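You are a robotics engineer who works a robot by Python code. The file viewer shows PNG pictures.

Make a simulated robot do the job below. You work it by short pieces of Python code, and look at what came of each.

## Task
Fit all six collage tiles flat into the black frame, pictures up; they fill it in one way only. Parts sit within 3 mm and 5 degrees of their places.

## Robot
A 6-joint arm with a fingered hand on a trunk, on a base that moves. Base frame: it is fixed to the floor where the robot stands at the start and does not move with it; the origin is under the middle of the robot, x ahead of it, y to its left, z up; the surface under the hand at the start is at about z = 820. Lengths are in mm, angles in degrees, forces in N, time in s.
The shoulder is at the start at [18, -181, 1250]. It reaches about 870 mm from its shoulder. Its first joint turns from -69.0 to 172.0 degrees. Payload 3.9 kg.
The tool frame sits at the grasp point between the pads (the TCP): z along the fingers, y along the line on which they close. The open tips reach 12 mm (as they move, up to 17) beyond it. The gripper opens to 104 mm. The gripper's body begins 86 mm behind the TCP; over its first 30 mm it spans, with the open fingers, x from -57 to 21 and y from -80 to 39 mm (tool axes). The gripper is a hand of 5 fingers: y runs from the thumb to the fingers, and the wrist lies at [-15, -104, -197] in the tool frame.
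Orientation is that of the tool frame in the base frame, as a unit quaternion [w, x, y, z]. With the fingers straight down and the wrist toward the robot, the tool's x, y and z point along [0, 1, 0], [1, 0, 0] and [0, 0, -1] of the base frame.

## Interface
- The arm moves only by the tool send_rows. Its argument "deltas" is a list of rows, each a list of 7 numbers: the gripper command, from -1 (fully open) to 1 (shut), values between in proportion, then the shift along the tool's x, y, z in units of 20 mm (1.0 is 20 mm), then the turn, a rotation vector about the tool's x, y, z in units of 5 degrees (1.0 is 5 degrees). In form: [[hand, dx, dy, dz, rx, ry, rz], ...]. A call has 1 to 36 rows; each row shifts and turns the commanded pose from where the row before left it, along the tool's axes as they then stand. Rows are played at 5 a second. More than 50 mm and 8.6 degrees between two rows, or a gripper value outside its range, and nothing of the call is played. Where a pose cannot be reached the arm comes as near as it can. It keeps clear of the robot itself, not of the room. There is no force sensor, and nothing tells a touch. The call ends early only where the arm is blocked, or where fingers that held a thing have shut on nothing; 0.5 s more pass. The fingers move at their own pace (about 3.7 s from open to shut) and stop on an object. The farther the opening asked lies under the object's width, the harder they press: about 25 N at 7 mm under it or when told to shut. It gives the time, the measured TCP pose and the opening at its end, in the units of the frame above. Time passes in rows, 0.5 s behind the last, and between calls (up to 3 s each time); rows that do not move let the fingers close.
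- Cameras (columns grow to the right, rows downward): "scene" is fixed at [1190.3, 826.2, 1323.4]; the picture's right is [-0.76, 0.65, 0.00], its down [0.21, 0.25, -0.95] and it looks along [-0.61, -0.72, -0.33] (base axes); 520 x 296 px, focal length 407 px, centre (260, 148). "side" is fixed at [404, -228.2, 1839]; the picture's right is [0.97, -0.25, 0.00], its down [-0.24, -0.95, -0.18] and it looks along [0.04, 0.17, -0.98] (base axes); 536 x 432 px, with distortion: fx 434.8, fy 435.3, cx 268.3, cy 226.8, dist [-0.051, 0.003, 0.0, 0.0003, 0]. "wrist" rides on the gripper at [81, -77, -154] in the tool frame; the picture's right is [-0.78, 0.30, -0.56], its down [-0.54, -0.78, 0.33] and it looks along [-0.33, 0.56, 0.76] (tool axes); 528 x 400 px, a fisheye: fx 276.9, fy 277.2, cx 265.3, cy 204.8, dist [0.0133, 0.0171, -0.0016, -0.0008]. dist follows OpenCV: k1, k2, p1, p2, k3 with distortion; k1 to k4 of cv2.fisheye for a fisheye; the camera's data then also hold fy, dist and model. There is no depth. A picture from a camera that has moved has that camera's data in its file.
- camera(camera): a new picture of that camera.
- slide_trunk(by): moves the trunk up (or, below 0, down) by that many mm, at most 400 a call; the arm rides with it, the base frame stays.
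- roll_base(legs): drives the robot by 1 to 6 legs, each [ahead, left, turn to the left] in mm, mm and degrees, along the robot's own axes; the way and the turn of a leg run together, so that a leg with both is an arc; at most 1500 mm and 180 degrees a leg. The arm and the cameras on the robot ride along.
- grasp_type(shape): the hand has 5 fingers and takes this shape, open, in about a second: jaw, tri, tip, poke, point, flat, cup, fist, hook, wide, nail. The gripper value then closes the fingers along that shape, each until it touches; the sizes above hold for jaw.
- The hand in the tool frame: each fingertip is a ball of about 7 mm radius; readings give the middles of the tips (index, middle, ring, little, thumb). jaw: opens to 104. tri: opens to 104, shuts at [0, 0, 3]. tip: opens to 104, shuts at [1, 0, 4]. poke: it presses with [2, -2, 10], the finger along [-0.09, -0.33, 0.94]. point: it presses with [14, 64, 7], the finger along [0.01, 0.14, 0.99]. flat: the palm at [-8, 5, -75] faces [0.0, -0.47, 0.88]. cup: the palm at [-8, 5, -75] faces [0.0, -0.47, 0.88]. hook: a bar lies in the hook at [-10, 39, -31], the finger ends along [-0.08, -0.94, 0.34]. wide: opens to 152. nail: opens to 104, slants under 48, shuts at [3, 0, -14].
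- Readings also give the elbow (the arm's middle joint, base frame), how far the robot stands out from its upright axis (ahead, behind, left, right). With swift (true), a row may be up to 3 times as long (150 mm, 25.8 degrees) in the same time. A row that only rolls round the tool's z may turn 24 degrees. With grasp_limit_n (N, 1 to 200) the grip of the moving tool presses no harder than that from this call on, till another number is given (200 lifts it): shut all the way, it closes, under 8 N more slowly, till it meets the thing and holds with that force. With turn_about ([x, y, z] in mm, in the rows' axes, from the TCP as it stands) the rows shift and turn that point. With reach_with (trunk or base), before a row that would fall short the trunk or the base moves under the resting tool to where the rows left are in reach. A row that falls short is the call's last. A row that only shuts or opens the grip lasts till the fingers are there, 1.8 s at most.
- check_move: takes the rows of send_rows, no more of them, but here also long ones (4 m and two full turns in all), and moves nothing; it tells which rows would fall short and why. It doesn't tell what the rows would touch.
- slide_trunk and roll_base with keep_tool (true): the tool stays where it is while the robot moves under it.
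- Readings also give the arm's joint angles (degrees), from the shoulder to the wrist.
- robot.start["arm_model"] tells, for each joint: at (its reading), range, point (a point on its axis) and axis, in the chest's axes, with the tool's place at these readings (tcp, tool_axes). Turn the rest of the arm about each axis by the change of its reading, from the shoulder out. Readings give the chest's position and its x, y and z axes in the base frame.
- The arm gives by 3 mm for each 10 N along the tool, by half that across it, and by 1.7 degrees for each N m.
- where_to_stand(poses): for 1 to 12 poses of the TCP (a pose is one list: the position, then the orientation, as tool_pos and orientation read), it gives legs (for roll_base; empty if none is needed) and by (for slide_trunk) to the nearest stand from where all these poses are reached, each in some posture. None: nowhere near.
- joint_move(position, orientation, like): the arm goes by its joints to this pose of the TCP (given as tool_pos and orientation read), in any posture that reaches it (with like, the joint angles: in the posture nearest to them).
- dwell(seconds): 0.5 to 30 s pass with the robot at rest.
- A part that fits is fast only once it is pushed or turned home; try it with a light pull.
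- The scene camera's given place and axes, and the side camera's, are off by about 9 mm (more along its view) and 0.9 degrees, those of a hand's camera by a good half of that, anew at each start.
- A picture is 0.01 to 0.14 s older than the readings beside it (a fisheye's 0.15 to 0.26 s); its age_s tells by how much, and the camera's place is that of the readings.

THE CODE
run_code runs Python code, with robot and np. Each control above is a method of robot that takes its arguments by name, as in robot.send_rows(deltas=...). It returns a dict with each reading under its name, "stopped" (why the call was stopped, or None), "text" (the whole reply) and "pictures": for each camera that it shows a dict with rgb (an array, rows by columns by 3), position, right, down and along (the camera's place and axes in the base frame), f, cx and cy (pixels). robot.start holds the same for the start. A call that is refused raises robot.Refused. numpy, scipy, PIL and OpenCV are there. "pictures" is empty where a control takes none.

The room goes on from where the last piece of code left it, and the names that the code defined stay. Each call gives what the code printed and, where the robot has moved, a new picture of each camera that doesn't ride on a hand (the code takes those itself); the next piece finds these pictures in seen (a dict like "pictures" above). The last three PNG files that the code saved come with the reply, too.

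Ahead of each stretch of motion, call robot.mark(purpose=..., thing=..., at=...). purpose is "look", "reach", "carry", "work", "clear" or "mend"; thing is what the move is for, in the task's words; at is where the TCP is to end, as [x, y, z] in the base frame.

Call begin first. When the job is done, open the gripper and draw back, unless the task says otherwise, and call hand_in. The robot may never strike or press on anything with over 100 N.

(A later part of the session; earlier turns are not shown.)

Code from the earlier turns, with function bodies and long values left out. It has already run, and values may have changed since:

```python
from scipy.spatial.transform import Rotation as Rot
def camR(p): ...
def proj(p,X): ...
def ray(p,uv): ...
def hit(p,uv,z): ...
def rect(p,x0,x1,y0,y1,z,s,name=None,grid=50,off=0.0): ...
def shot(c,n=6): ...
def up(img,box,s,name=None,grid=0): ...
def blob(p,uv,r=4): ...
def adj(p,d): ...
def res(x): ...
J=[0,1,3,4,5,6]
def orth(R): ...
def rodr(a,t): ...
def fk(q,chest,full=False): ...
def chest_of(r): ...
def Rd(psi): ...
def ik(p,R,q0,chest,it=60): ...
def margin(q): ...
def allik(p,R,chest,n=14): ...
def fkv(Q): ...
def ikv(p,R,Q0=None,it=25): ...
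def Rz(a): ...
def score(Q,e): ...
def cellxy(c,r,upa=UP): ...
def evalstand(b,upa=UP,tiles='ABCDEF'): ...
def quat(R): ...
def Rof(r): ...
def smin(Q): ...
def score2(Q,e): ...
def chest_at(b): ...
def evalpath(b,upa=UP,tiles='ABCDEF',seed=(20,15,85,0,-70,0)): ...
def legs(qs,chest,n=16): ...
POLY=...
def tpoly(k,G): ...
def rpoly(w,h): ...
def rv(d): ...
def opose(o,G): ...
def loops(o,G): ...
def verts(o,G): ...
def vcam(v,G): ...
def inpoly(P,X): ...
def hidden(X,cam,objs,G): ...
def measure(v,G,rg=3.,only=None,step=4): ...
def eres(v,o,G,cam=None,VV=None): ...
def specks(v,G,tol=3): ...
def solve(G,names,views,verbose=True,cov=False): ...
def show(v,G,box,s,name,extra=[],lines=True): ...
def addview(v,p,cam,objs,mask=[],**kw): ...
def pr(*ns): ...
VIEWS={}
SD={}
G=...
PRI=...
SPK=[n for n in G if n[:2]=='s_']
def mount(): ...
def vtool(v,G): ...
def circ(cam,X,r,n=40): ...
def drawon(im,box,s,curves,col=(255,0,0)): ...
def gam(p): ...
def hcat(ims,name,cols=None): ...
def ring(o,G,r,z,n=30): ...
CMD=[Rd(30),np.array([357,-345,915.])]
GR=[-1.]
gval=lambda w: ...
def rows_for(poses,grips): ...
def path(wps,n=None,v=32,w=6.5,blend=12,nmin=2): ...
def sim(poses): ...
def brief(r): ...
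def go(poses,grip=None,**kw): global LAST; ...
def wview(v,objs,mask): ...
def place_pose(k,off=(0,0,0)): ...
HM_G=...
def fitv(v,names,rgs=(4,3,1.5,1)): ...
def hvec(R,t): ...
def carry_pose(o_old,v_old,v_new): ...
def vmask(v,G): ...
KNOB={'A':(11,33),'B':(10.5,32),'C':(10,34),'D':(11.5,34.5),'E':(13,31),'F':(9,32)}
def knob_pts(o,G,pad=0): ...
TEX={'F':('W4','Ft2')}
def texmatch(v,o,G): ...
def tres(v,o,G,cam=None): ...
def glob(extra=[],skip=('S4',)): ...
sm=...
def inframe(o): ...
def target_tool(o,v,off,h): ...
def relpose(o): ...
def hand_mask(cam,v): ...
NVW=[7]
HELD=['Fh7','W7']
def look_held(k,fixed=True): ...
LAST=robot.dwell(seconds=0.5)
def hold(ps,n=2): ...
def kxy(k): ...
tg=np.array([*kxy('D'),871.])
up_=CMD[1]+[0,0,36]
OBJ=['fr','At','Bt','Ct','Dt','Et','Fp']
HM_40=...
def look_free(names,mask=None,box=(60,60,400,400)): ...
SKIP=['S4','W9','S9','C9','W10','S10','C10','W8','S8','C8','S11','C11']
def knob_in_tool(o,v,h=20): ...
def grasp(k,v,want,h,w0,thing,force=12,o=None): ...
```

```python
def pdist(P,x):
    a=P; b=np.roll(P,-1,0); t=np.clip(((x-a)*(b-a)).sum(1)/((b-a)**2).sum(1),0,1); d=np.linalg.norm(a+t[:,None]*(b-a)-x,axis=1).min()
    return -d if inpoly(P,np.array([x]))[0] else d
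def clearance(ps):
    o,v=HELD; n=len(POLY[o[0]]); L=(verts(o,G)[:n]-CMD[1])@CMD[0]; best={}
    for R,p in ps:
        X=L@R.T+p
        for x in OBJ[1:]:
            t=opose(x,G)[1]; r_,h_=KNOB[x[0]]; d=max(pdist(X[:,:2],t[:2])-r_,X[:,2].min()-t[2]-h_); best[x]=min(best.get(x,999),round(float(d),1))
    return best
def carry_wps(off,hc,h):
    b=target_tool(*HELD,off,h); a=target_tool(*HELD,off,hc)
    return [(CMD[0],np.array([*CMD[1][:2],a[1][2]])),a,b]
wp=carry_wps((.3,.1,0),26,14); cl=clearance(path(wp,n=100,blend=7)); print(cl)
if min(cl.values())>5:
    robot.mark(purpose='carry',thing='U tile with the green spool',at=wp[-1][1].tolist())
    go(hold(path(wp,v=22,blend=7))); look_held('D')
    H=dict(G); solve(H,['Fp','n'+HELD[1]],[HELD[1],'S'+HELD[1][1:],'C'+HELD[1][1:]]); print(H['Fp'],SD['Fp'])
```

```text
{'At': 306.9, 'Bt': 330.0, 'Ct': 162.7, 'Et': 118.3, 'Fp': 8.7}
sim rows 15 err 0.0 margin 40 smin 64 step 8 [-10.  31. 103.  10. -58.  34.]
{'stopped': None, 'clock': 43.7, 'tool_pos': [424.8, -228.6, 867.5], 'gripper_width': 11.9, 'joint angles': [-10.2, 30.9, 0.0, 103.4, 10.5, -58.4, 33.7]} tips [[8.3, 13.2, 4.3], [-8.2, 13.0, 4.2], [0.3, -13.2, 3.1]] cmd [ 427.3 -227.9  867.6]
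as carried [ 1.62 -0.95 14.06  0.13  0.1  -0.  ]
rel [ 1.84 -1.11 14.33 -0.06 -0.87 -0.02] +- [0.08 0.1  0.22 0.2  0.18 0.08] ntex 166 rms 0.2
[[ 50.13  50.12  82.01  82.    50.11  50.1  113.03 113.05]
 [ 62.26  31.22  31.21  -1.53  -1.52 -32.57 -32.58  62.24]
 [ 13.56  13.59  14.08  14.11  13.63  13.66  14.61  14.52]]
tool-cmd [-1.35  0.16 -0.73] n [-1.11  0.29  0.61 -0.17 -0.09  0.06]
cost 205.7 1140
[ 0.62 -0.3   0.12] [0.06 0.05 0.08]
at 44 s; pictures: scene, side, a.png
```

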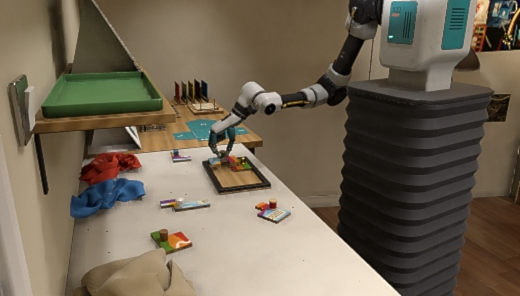

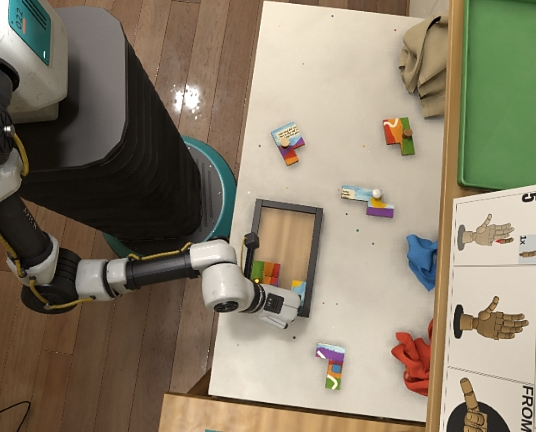

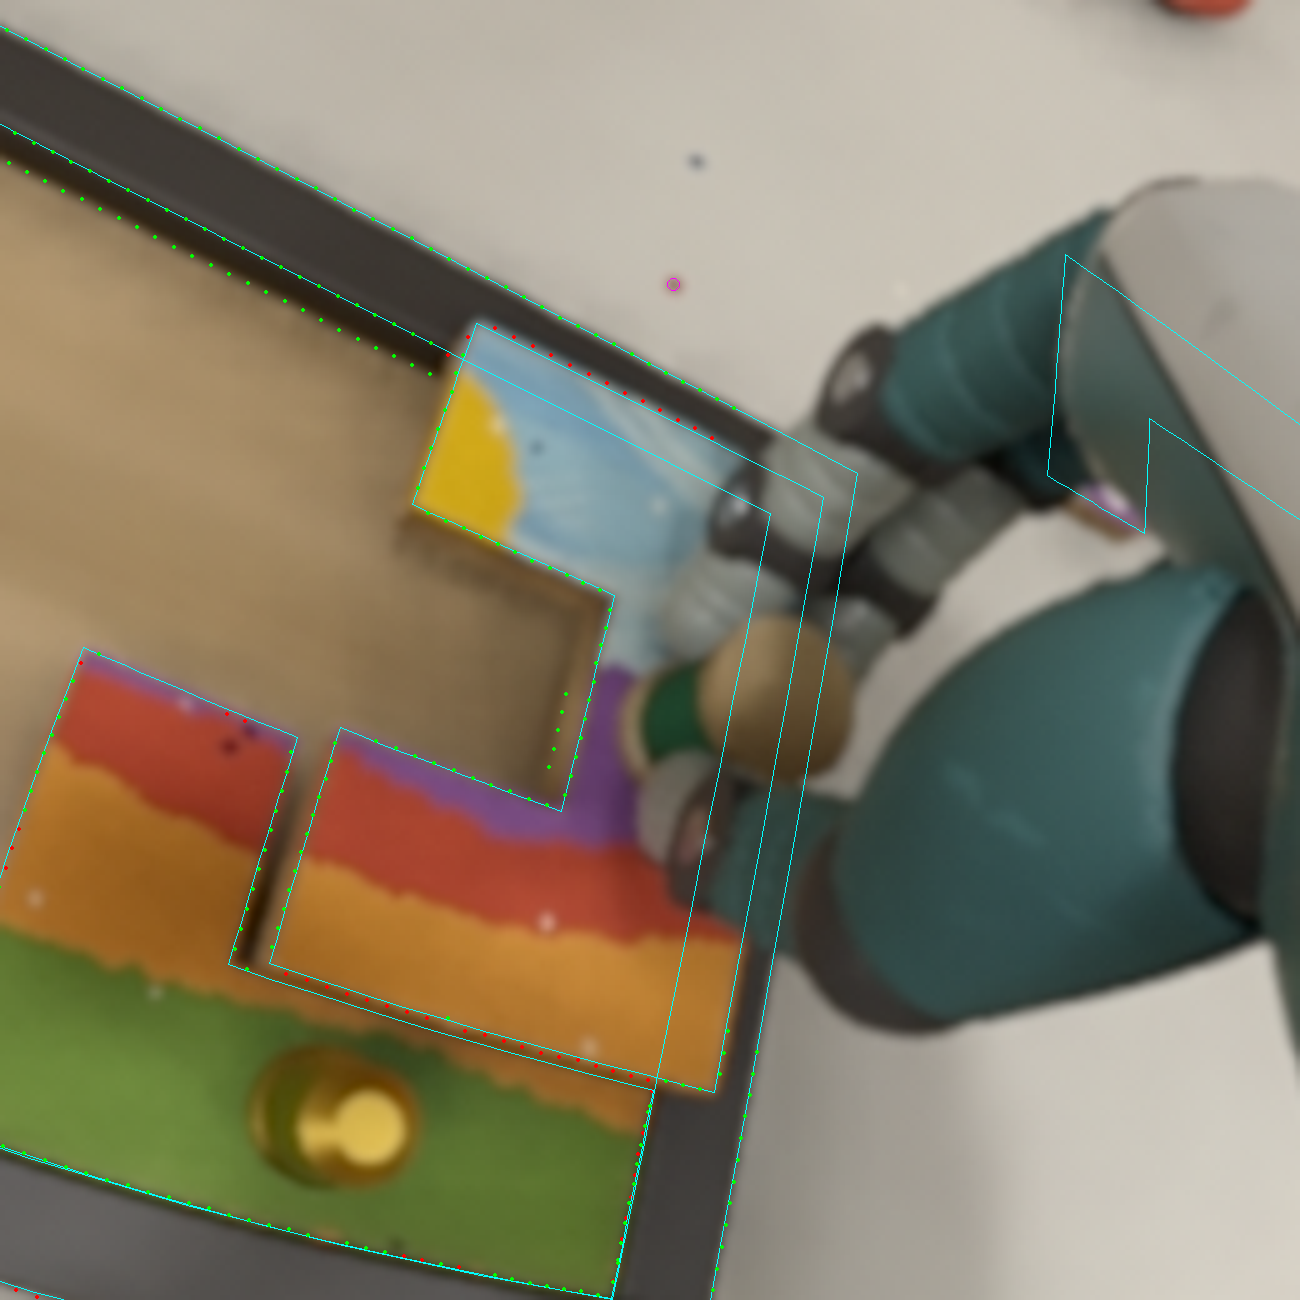

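```python
import copy
sm2=sm.replace("hidden(T+N*3+R[:,2]*.05,cam,[x for x in V['objs'] if x!=o],G)|","hidden(T+N*3+R[:,2]*.05,cam,[x for x in V['objs'] if x!=o],G)|hidden(T+N*3-R[:,2]*2,cam,[x for x in V['objs'] if x!=o],G)|")
sm2=sm2.replace("img=V['p']['rgb'];","img=(120*(np.maximum(V['p']['rgb'],0)/120)**GAM[0]).astype(np.float32);").replace("(.12,125.)","(.12,125.*.7**(GAM[0]-1))").replace("con<(14 if low else 25)","con<(14*.4**(GAM[0]-1) if low else 25)")
exec(sm2); GAM=[1.]
USE=['W0','W2','W3','W4','W5','W6','W7','W12','W13','W14','S1','S3','C1','S14','C14']
Gs={}; G0=copy.deepcopy(G)
for g in (1.,1.6,2.2):
    GAM[0]=g; G.update(copy.deepcopy(G0))
    for it in range(2):
        for v in USE:
            measure(v,G,1)
            for o in VIEWS[v].get('tex',{}): texmatch(v,o,G)
        ob=sorted({o for v in USE for o in VIEWS[v]['objs']})
        solve(G,ob+['cell','ins','th','fd','cS','cC']+['n'+v for v in USE if v[0]=='W']+SPK,USE,it==1)
    e=np.concatenate([eres(v,o,G) for v in USE if v[0]=='W' for o in VIEWS[v]['obs'] if len(VIEWS[v]['obs'][o])])
    print(g,len(e),np.median(abs(e)),np.percentile(abs(e),90)); pr('cell','ins','th','fd','Fp'); print(relpose('Dh14'),G['fd'][:2]-G['cell']*[7,4]); Gs[g]=copy.deepcopy(G)
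```

```text
cost 602.5 5556
1.0 3448 0.13773463365331495 0.47083313646316693
cell [31.91] +- [0.02]
ins [0.37] +- [0.02]
th [8.32] +- [0.06]
fd [224.42 128.93  15.64   7.13  15.77] +- [0.19 0.11 0.04 0.1  0.08]
Fp [ 0.66 -0.07  0.36] +- [0.14 0.09 0.11]
[ 1.92 -0.81 14.16 -0.02 -0.82 -0.03] [1.03 1.28]
cost 612.8 5637
1.6 3487 0.1275181843217105 0.4798627249480327
cell [31.94] +- [0.02]
ins [0.35] +- [0.02]
th [8.81] +- [0.05]
fd [224.05 128.63  15.91   6.89  16.13] +- [0.19 0.11 0.04 0.1  0.08]
Fp [ 0.66 -0.16  0.29] +- [0.13 0.08 0.1 ]
[ 1.86 -0.94 14.3   0.01 -0.77  0.02] [0.49 0.88]
cost 681.5 5656
2.2 3493 0.13585187538909896 0.5245929363177646
cell [31.93] +- [0.02]
ins [0.37] +- [0.02]
th [9.25] +- [0.06]
fd [223.61 128.28  16.12   6.72  16.45] +- [0.19 0.11 0.04 0.1  0.08]
Fp [ 0.66 -0.24  0.23] +- [0.13 0.08 0.1 ]
[ 1.83 -0.97 14.24  0.02 -0.65  0.05] [0.07 0.55]
at 44 s; pictures: none, as the robot has not moved
```

```python
GAM[0]=1.25; G.update({k:(Gs[1.][k]*.6+Gs[1.6][k]*.4) for k in G})
for v in USE: measure(v,G,1)
b=target_tool(*HELD,(.3,.3,.1),10.2)
robot.mark(purpose='carry',thing='U tile with the green spool',at=b[1].tolist())
go(hold(path([b],n=3))); look_held('D')
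```

```text
sim rows 5 err 0.0 margin 41 smin 90 step 1 [-10.  31. 102.  11. -57.  33.]
{'stopped': None, 'clock': 44.8, 'tool_pos': [428.3, -226.5, 863.7], 'gripper_width': 11.0, 'joint angles': [-9.8, 30.4, 0.0, 102.6, 10.7, -57.7, 33.4]} tips [[8.3, 13.2, 4.3], [-8.2, 13.0, 4.2], [0.3, -13.2, 3.1]] cmd [ 428.8 -227.2  863.6]
as carried [-0.35  0.89 10.42  0.06 -0.23 -0.03]
rel [-0.08  0.96 10.47  0.3  -0.31  1.26] +- [0.08 0.1  0.21 0.2  0.18 0.08] ntex 171 rms 0.23
[[ 47.14  47.82  79.74  80.45  48.54  49.22 112.33 110.25]
 [ 63.4   32.2   32.9    0.27  -0.43 -31.63 -30.25  64.78]
 [ 10.45  10.29  10.46  10.3   10.12   9.97  10.31  10.79]]
tool-cmd [-0.19  0.44 -0.41] n [0.15 0.28 0.53 0.02 0.05 0.05]
at 45 s; pictures: scene, side, a.png
```

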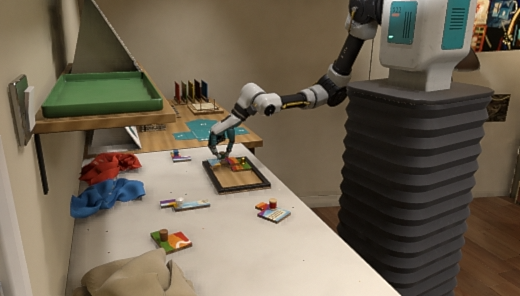

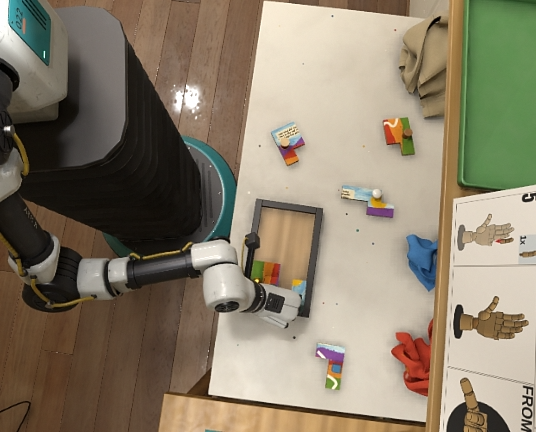

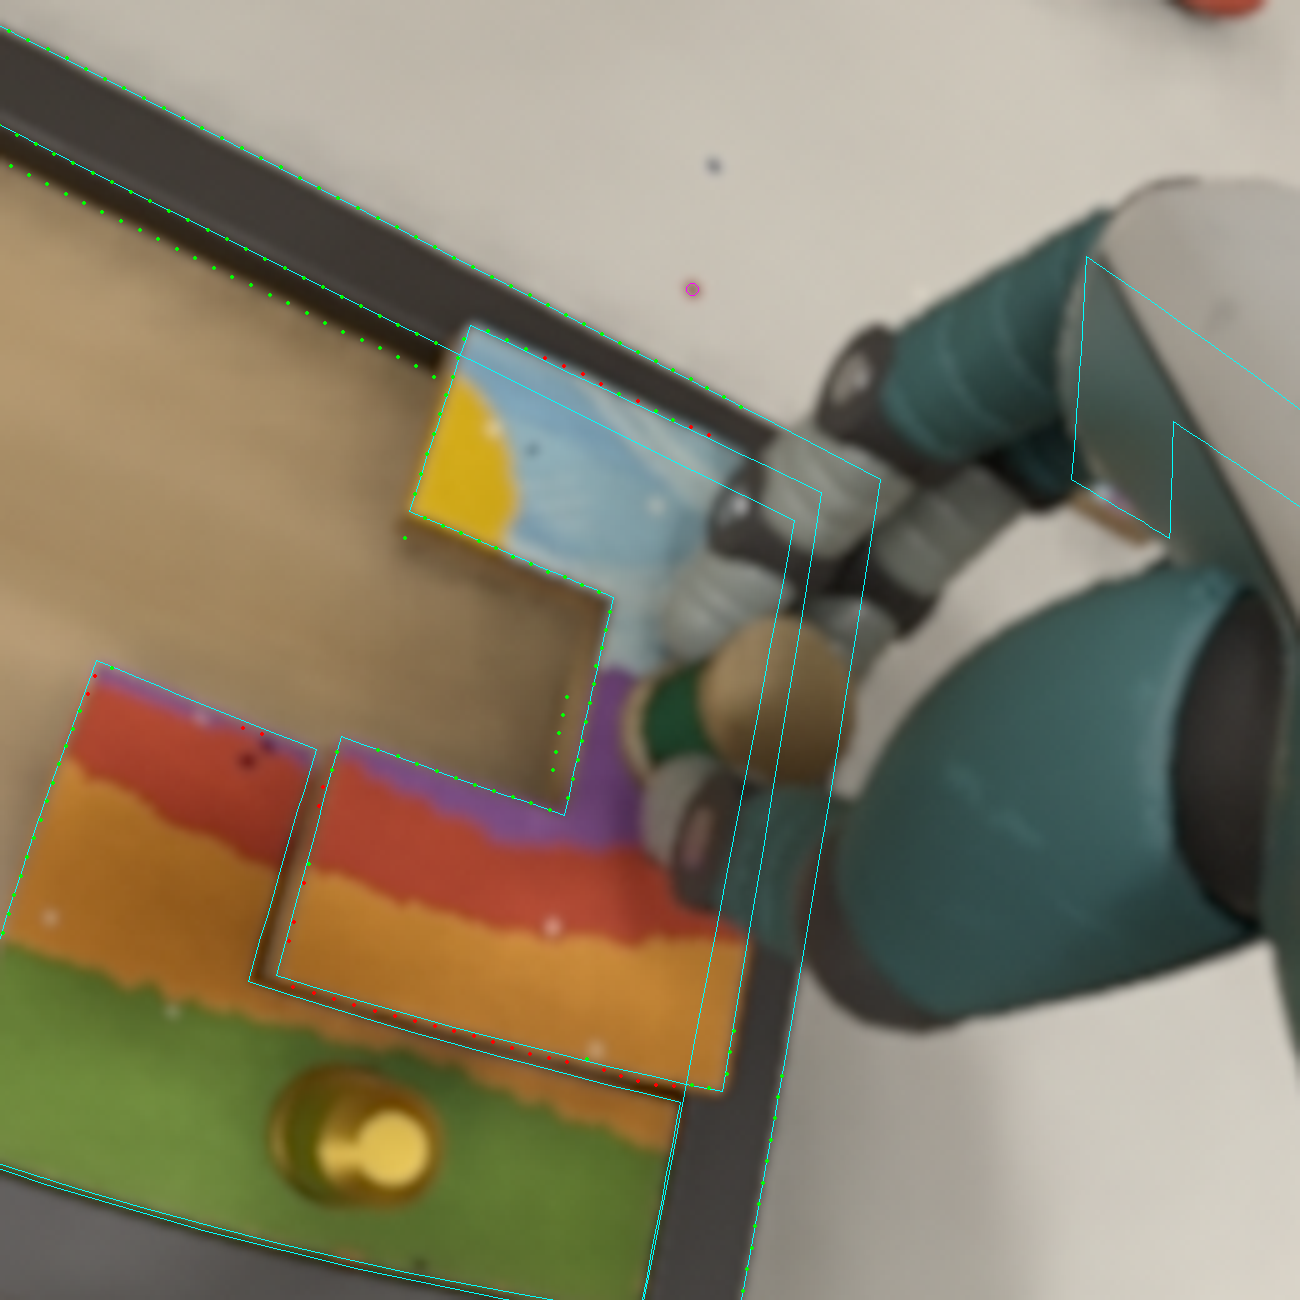

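```python
a=target_tool(*HELD,(.25,.4,.1),9.8); b=target_tool(*HELD,(.25,.4,.1),6.3)
robot.mark(purpose='carry',thing='U tile with the green spool',at=b[1].tolist())
def lerp(a,b,ts): return [(a[0]@Rot.from_rotvec(Rot.from_matrix(a[0].T@b[0]).as_rotvec()*t).as_matrix(),a[1]+(b[1]-a[1])*t) for t in ts]
go(hold(lerp(CMD,a,(.6,1))+lerp(a,b,(.1,.4,.75,1)))); look_held('D')
```

```text
sim rows 8 err 0.0 margin 42 smin 90 step 1 [ -9.  30. 101.  10. -58.  34.]
{'stopped': None, 'clock': 46.5, 'tool_pos': [428.0, -227.2, 858.3], 'gripper_width': 11.0, 'joint angles': [-9.4, 29.7, 0.0, 101.7, 10.0, -57.9, 34.3]} tips [[8.3, 13.2, 4.3], [-8.2, 13.0, 4.2], [0.3, -13.2, 3.1]] cmd [ 428.3 -227.4  859.4]
as carried [ 0.45 -0.01  5.98 -0.1   0.07 -0.14]
rel [ 0.47  0.02  5.95 -0.05  0.01 -0.12] +- [0.08 0.11 0.23 0.21 0.19 0.09] ntex 170 rms 0.23
[[ 48.82  48.75  80.68  80.61  48.68  48.62 111.74 111.95]
 [ 63.61  32.4   32.34  -0.3   -0.24 -31.44 -31.58  63.47]
 [  5.91   5.94   5.94   5.97   5.97   6.     5.99   5.9 ]]
tool-cmd [-0.63  0.39 -0.73] n [-0.72 -0.33  1.08  0.16 -0.19  0.06]
at 47 s; pictures: scene, side, a.png
```

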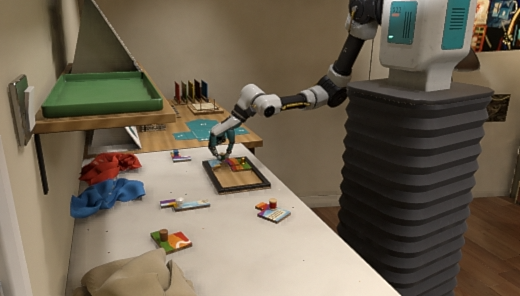

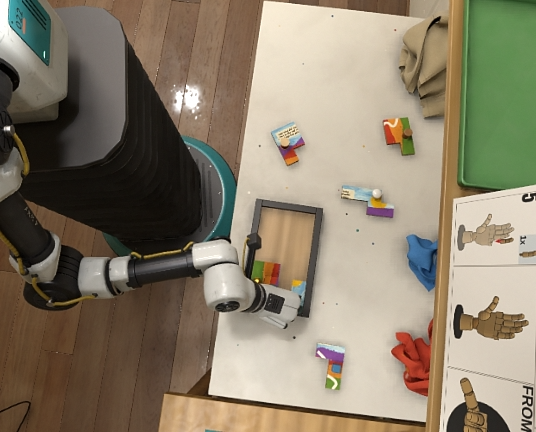

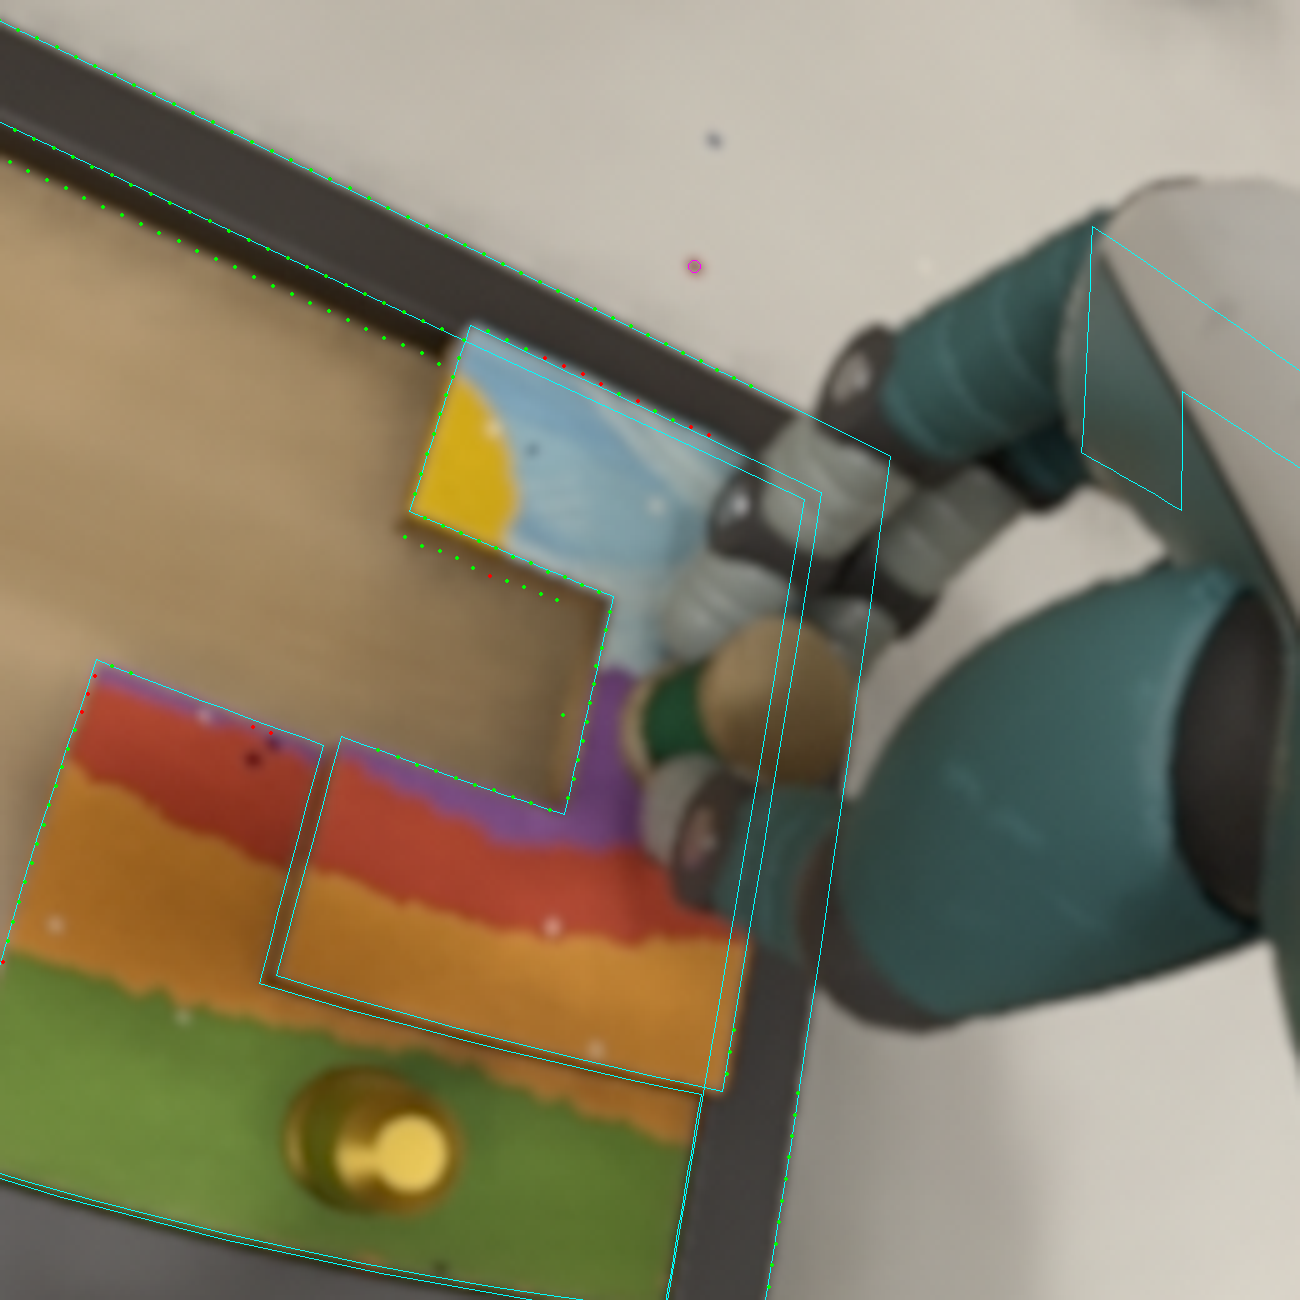

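```python
b=target_tool(*HELD,(.5,.1,0),-.1)
robot.mark(purpose='carry',thing='U tile with the green spool',at=b[1].tolist())
go(hold(path([b],n=3))); look_held('D')
ims=[]
for v in ('W12','W13','W3','W1','C1','S3'):
    cam=vcam(v,G); R,t=opose('Ct',G); u=proj(cam,t+[0,0,20]).round().astype(int); h=11 if v[0]!='W' else 22; b_=(u[0]-h,u[1]-h,u[0]+h,u[1]+h); s=242//h
    ims.append(drawon(up(VIEWS[v]['p']['rgb']*1.2-20,b_,s),b_,s,[circ(cam,t+[0,0,25],9,24),proj(cam,ring('Ct',G,7,8.3,16))],(255,0,0)))
hcat(ims,'c.png',3)
```

```text
sim rows 5 err 0.0 margin 43 smin 91 step 1 [ -9.  29. 100.  10. -57.  34.]
{'stopped': None, 'clock': 47.6, 'tool_pos': [427.4, -227.7, 851.9], 'gripper_width': 11.0, 'joint angles': [-9.3, 29.1, 0.0, 100.6, 9.7, -57.1, 33.9]} tips [[8.3, 13.2, 4.3], [-8.2, 13.0, 4.2], [0.3, -13.2, 3.1]] cmd [ 428.3 -227.5  853.4]
as carried [ 0.69  0.51 -0.21 -0.05 -0.03 -0.09]
rel [ 0.6   0.56 -0.41  0.09  0.41 -0.07] +- [0.09 0.11 0.25 0.21 0.21 0.09] ntex 170 rms 0.23
[[ 48.9   48.86  80.78  80.74  48.82  48.78 111.91 112.02]
 [ 64.1   32.9   32.86   0.22   0.25 -30.95 -31.03  64.02]
 [  0.01  -0.04  -0.27  -0.32  -0.1   -0.15  -0.59  -0.44]]
tool-cmd [-0.3   0.07 -0.82] n [-0.08 -0.09 -0.03  0.03 -0.05  0.07]
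at 48 s; pictures: scene, side, a.png, c.png
```

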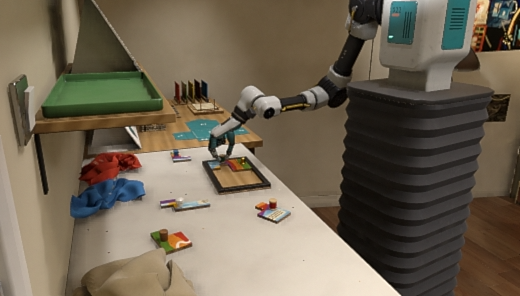

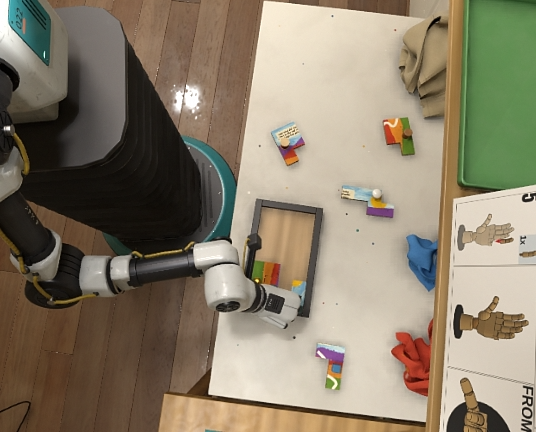

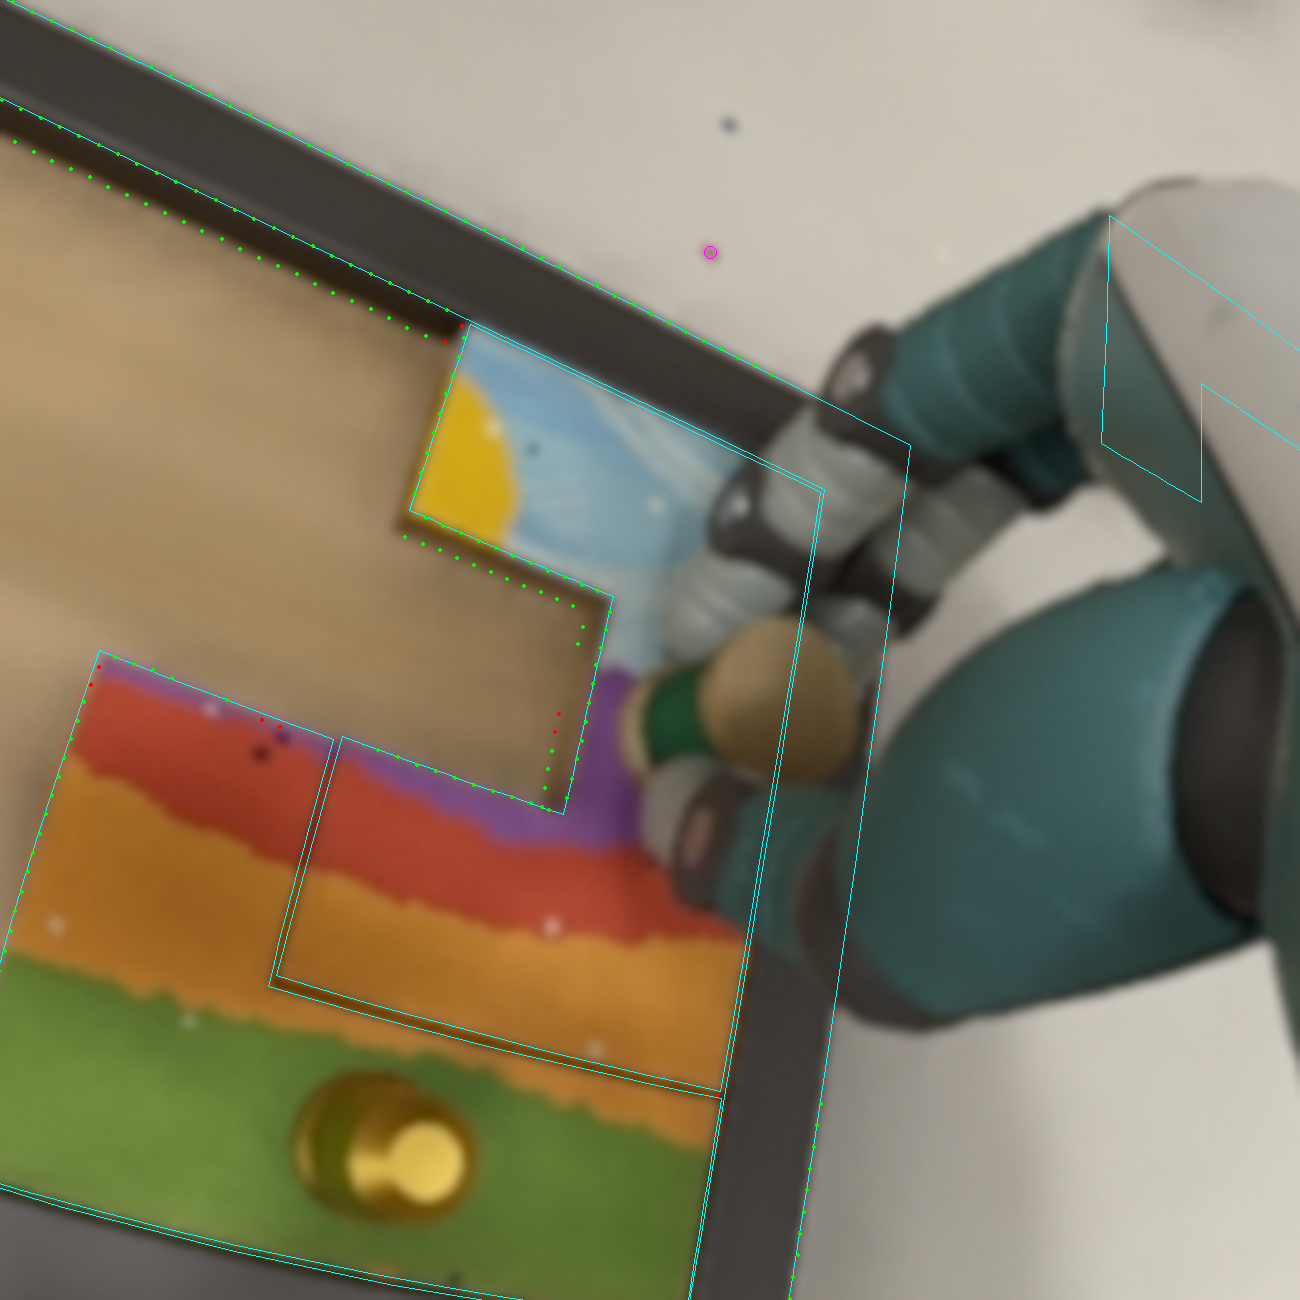

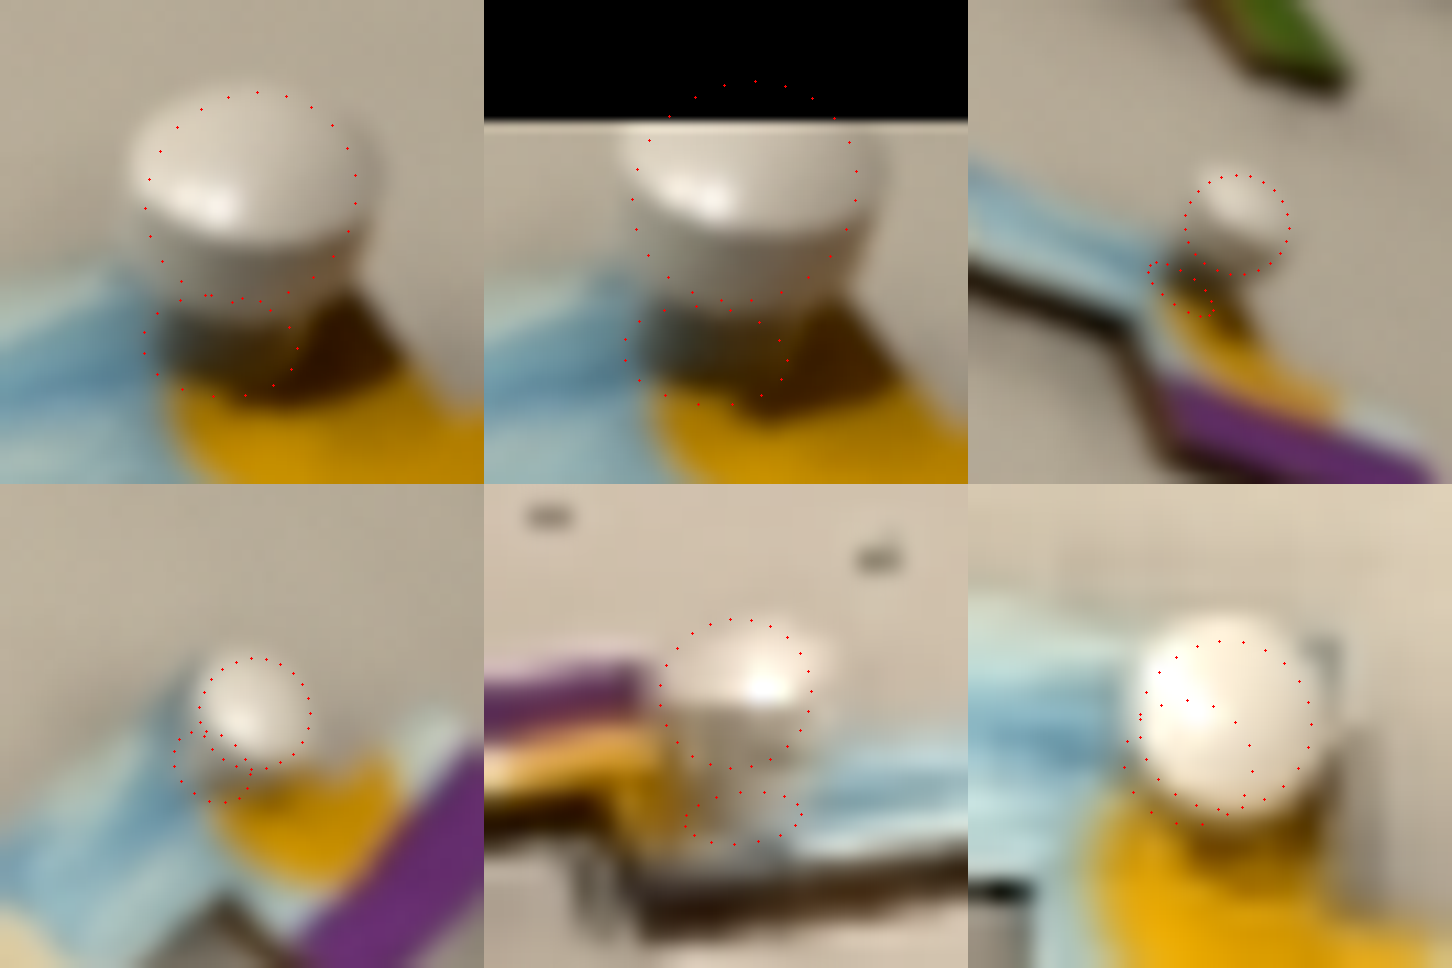

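```python
def release(k,thing,w=36):
    rp=relpose(HELD[0]); G[k+'p']=np.array([rp[0],rp[1],rp[5]]); OBJ.append(k+'p')
    robot.mark(purpose='clear',thing=thing,at=CMD[1].tolist()); go([(CMD[0],CMD[1])],gval(w))
tg=np.array([*kxy('C'),873.])-Rd(35)@[0,2,0]; pl=place_pose('C')[1]
wp=[(CMD[0],CMD[1]+[0,0,34]),(Rd(35),tg+[0,0,15]),(Rd(35),tg)]
if sim(path(wp+[(Rd(35),tg+[0,0,-25]),(Rd(35),tg+[0,0,10]),(Rd(35-91),pl+[0,0,55]),(Rd(35-91),pl+[0,0,25])],v=15)):
    release('D','U tile with the green spool')
    robot.mark(purpose='reach',thing='long sky tile with the white knob',at=tg.tolist())
    r=go(hold(path(wp,v=30,blend=7)),gval(41))
    v=look_free(['Ct'],box=(0,60,400,400))
```

```text
sim rows 52 err 1462.1 margin 0 smin 0 step 127 [  5.   9.  90. -18. -70.  50.]
at 48 s; pictures: none, as the robot has not moved
```

```python
ch=chest_of(LAST)
for psi in (0,10,20,25,30,35):
    o=[]
    for p_,ps_ in ((tg+[0,0,15],psi),(tg+[0,0,-25],psi),(pl+[0,0,55],psi-91),(pl+[0,0,25],psi-91)):
        q,e=ik(p_,Rd(ps_),[20,15,0,85,0,-70,0],ch); o.append((q[J].round().astype(int).tolist(),round(float(e),1),int(smin(q[J][None])[0])))
    print(psi,o)
```

```text
0 [([39, -2, 54, 4, -56, -10], 0.0, 82), ([41, -2, 43, 5, -47, -11], 0.0, 63), ([15, 4, 83, -33, -90, 78], 0.0, 108), ([14, 4, 78, -33, -86, 81], 0.0, 105)]
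10 [([41, 0, 52, 14, -58, -23], 0.0, 73), ([43, 0, 41, 15, -49, -26], 0.0, 52), ([12, 5, 87, -30, -86, 69], 0.0, 105), ([11, 5, 82, -30, -81, 72], 0.0, 104)]
20 [([44, 1, 48, 22, -61, -36], 0.0, 60), ([47, 1, 34, 25, -51, -41], 0.0, 35), ([9, 7, 91, -26, -81, 61], 0.0, 102), ([9, 6, 86, -27, -76, 63], 0.0, 101)]
25 [([46, 2, 45, 26, -62, -43], 0.0, 52), ([51, 2, 27, 29, -51, -49], 0.0, 20), ([8, 8, 92, -23, -79, 56], 0.0, 101), ([7, 7, 87, -24, -74, 59], 0.0, 100)]
30 [([48, 3, 40, 29, -63, -49], 0.0, 43), ([58, 3, 14, 35, -49, -60], 3.8, 3), ([7, 9, 94, -20, -77, 52], 0.0, 100), ([6, 8, 89, -21, -72, 54], 0.0, 99)]
35 [([52, 4, 34, 32, -63, -56], 0.0, 30), ([61, 4, 10, 37, -50, -66], 10.8, 11), ([6, 10, 95, -17, -75, 48], 0.0, 99), ([5, 9, 90, -18, -70, 50], 0.0, 98)]
at 48 s; pictures: none, as the robot has not moved
```

```python
psi=15; tg=np.array([*kxy('C'),873.])-Rd(psi)@[0,2,0]
wp=[(CMD[0],CMD[1]+[0,0,34]),(Rd(psi),tg+[0,0,15]),(Rd(psi),tg)]
if sim(path(wp+[(Rd(psi),tg+[0,0,-25]),(Rd(psi),tg+[0,0,10]),(Rd(psi-91),pl+[0,0,55]),(Rd(psi-91),pl+[0,0,25])],v=15)):
    release('D','U tile with the green spool')
    robot.mark(purpose='reach',thing='long sky tile with the white knob',at=tg.tolist())
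    r=go(hold(path(wp,v=30,blend=7)),gval(41))
    v=look_free(['Ct'],box=(0,60,400,400)); print(knob_in_tool('Ct',v,24))
```

```text
sim rows 52 err 0.0 margin 23 smin 53 step 7 [ 10.   5.  84. -29. -79.  68.]
sim rows 1 err 0.0 margin 44 smin 92 step 1 [ -9.  29. 100.  10. -57.  34.]
{'stopped': None, 'clock': 49.1, 'tool_pos': [427.4, -227.5, 852.0], 'gripper_width': 35.3, 'joint angles': [-9.3, 29.1, 0.0, 100.7, 9.7, -57.1, 33.9]} tips [[9.2, 25.0, 3.9], [-8.9, 25.7, 3.6], [0.0, -26.4, 3.3]] cmd [ 428.3 -227.5  853.4]
sim rows 18 err 0.0 margin 23 smin 61 step 8 [ 43.   0.  47.  18. -56. -31.]
{'stopped': None, 'clock': 54.1, 'tool_pos': [704.4, -47.0, 872.4], 'gripper_width': 39.7, 'joint angles': [42.4, 0.5, 0.0, 47.2, 18.6, -56.8, -31.0]} tips [[8.5, 27.9, 3.8], [-9.8, 28.4, 3.8], [-0.4, -27.8, 3.3]] cmd [703.7 -46.4 873. ]
before [array([705.61, -45.87, -21.75])]
nW18 [ 0.74 -0.1  -0.98  0.06 -0.04  0.07] +- [0.4  0.49 0.29 0.1  0.11 0.05]
Ct [705.64 -45.71 -21.65] +- [0.14 0.16 0.12]
tool-cmd [ 1.83 -0.54 -1.18] {'fr': 0, 'At': 0, 'Bt': 74, 'Ct': 63, 'Et': 0, 'Fp': 0, 'Dp': 0}
[ 1.    0.42 26.19]
at 54 s; pictures: scene, side, a.png
```

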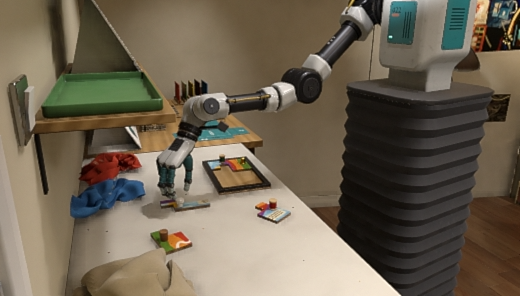

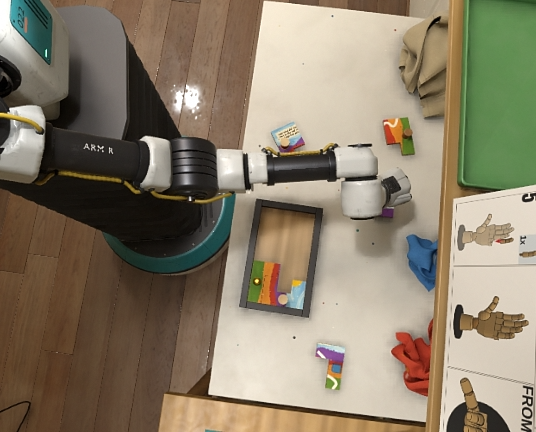

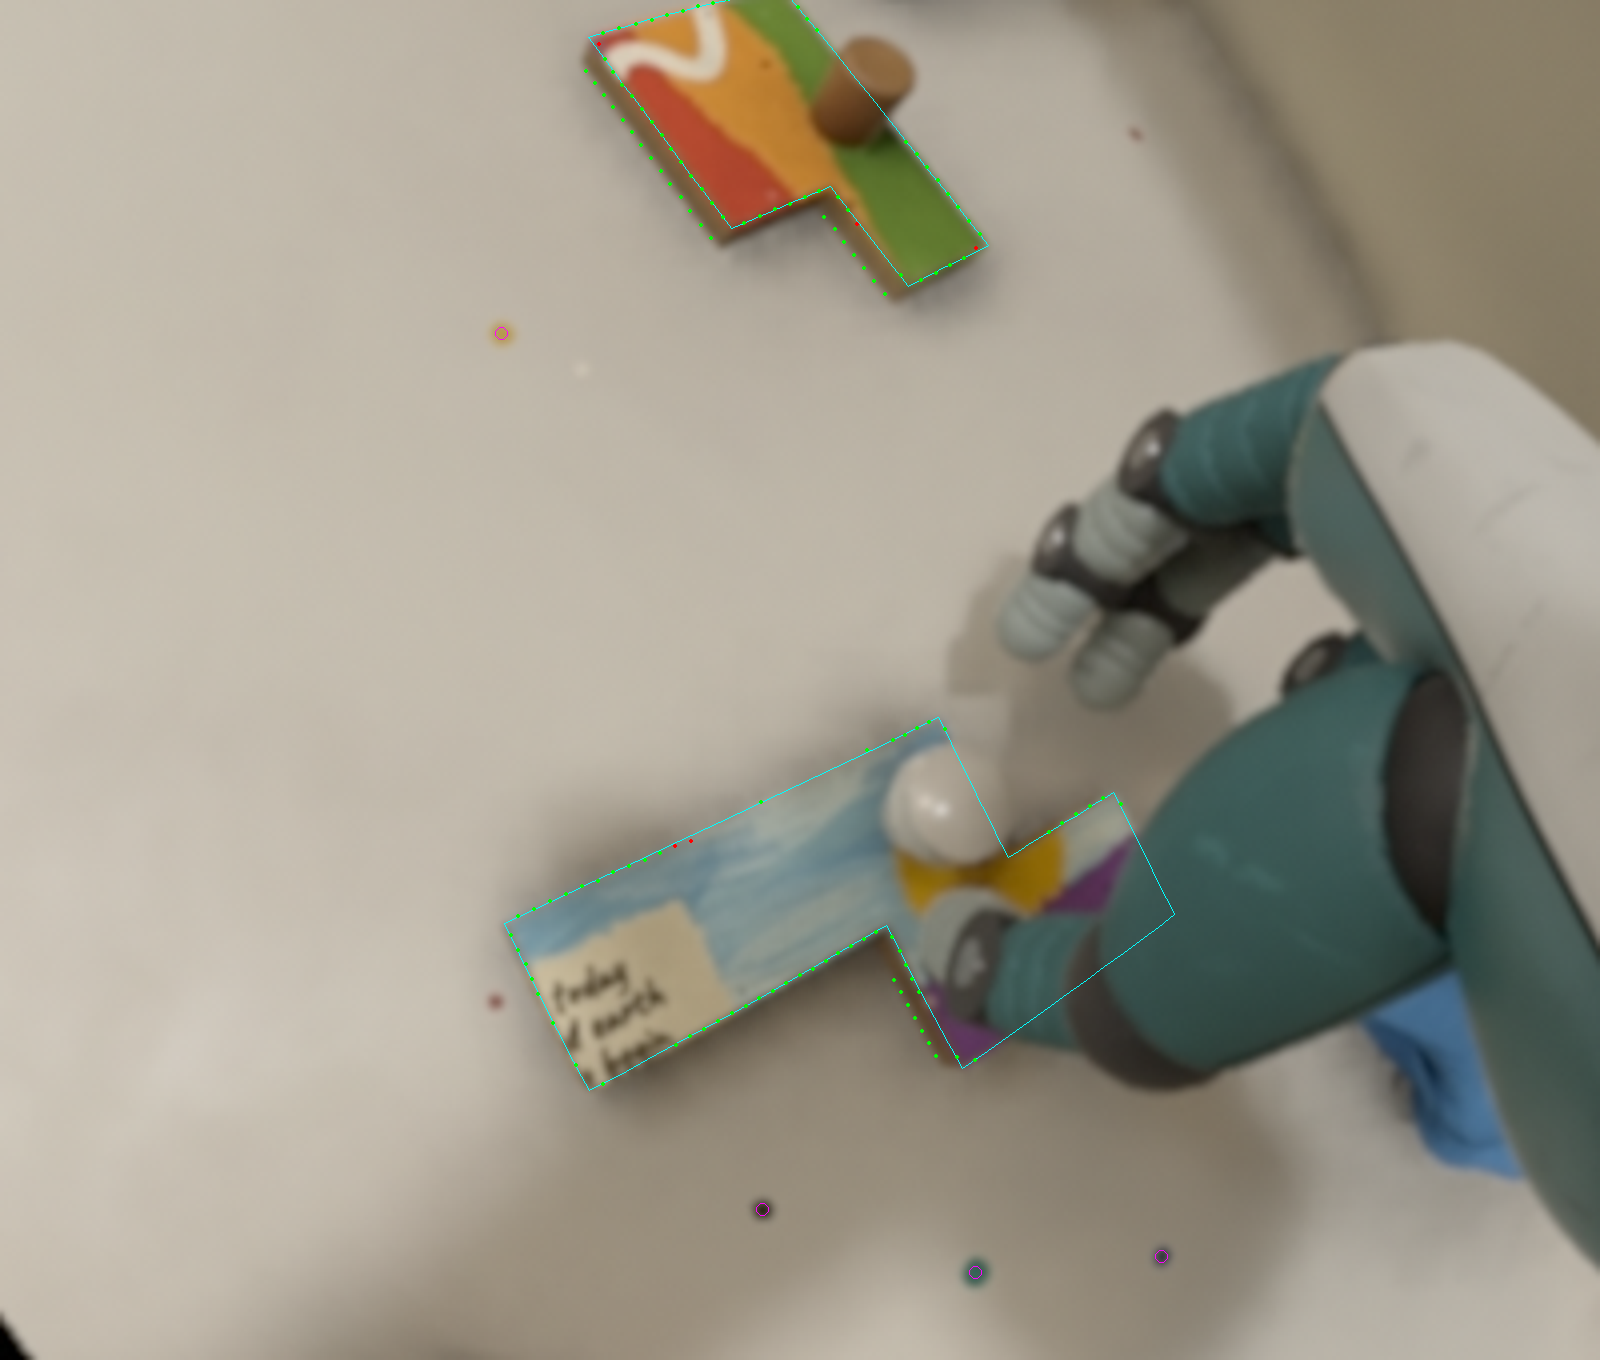

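```python
TEX['C']=('W18','Ct'); KNOB['C']=(11,33)
grasp('C','W18',np.array([0.1,2.3,3.3]),23.5,32,'long sky tile with the white knob')
```

```text
sim rows 8 err 0.0 margin 24 smin 51 step 2 [ 43.   1.  41.  20. -52. -33.]
{'stopped': None, 'clock': 57.3, 'tool_pos': [701.1, -44.4, 849.5], 'gripper_width': 15.0, 'joint angles': [42.8, 0.5, 0.0, 42.3, 19.7, -52.5, -32.9]} tips [[9.1, 14.9, 3.4], [-8.7, 14.5, 4.1], [0.2, -15.4, 2.7]] cmd [701.6 -46.  849.6]
[705.64 -45.71 -21.65] [702.82 -45.81 821.51  -0.27   0.21 -21.25] [0.1  0.09 0.26 0.33 0.38 0.05] knob [-0.05  1.53  4.01] corners z [-0.08  0.1  -0.01  0.17  0.06 -0.12 -0.06 -0.24]
at 57 s; pictures: scene, side, a.png
```

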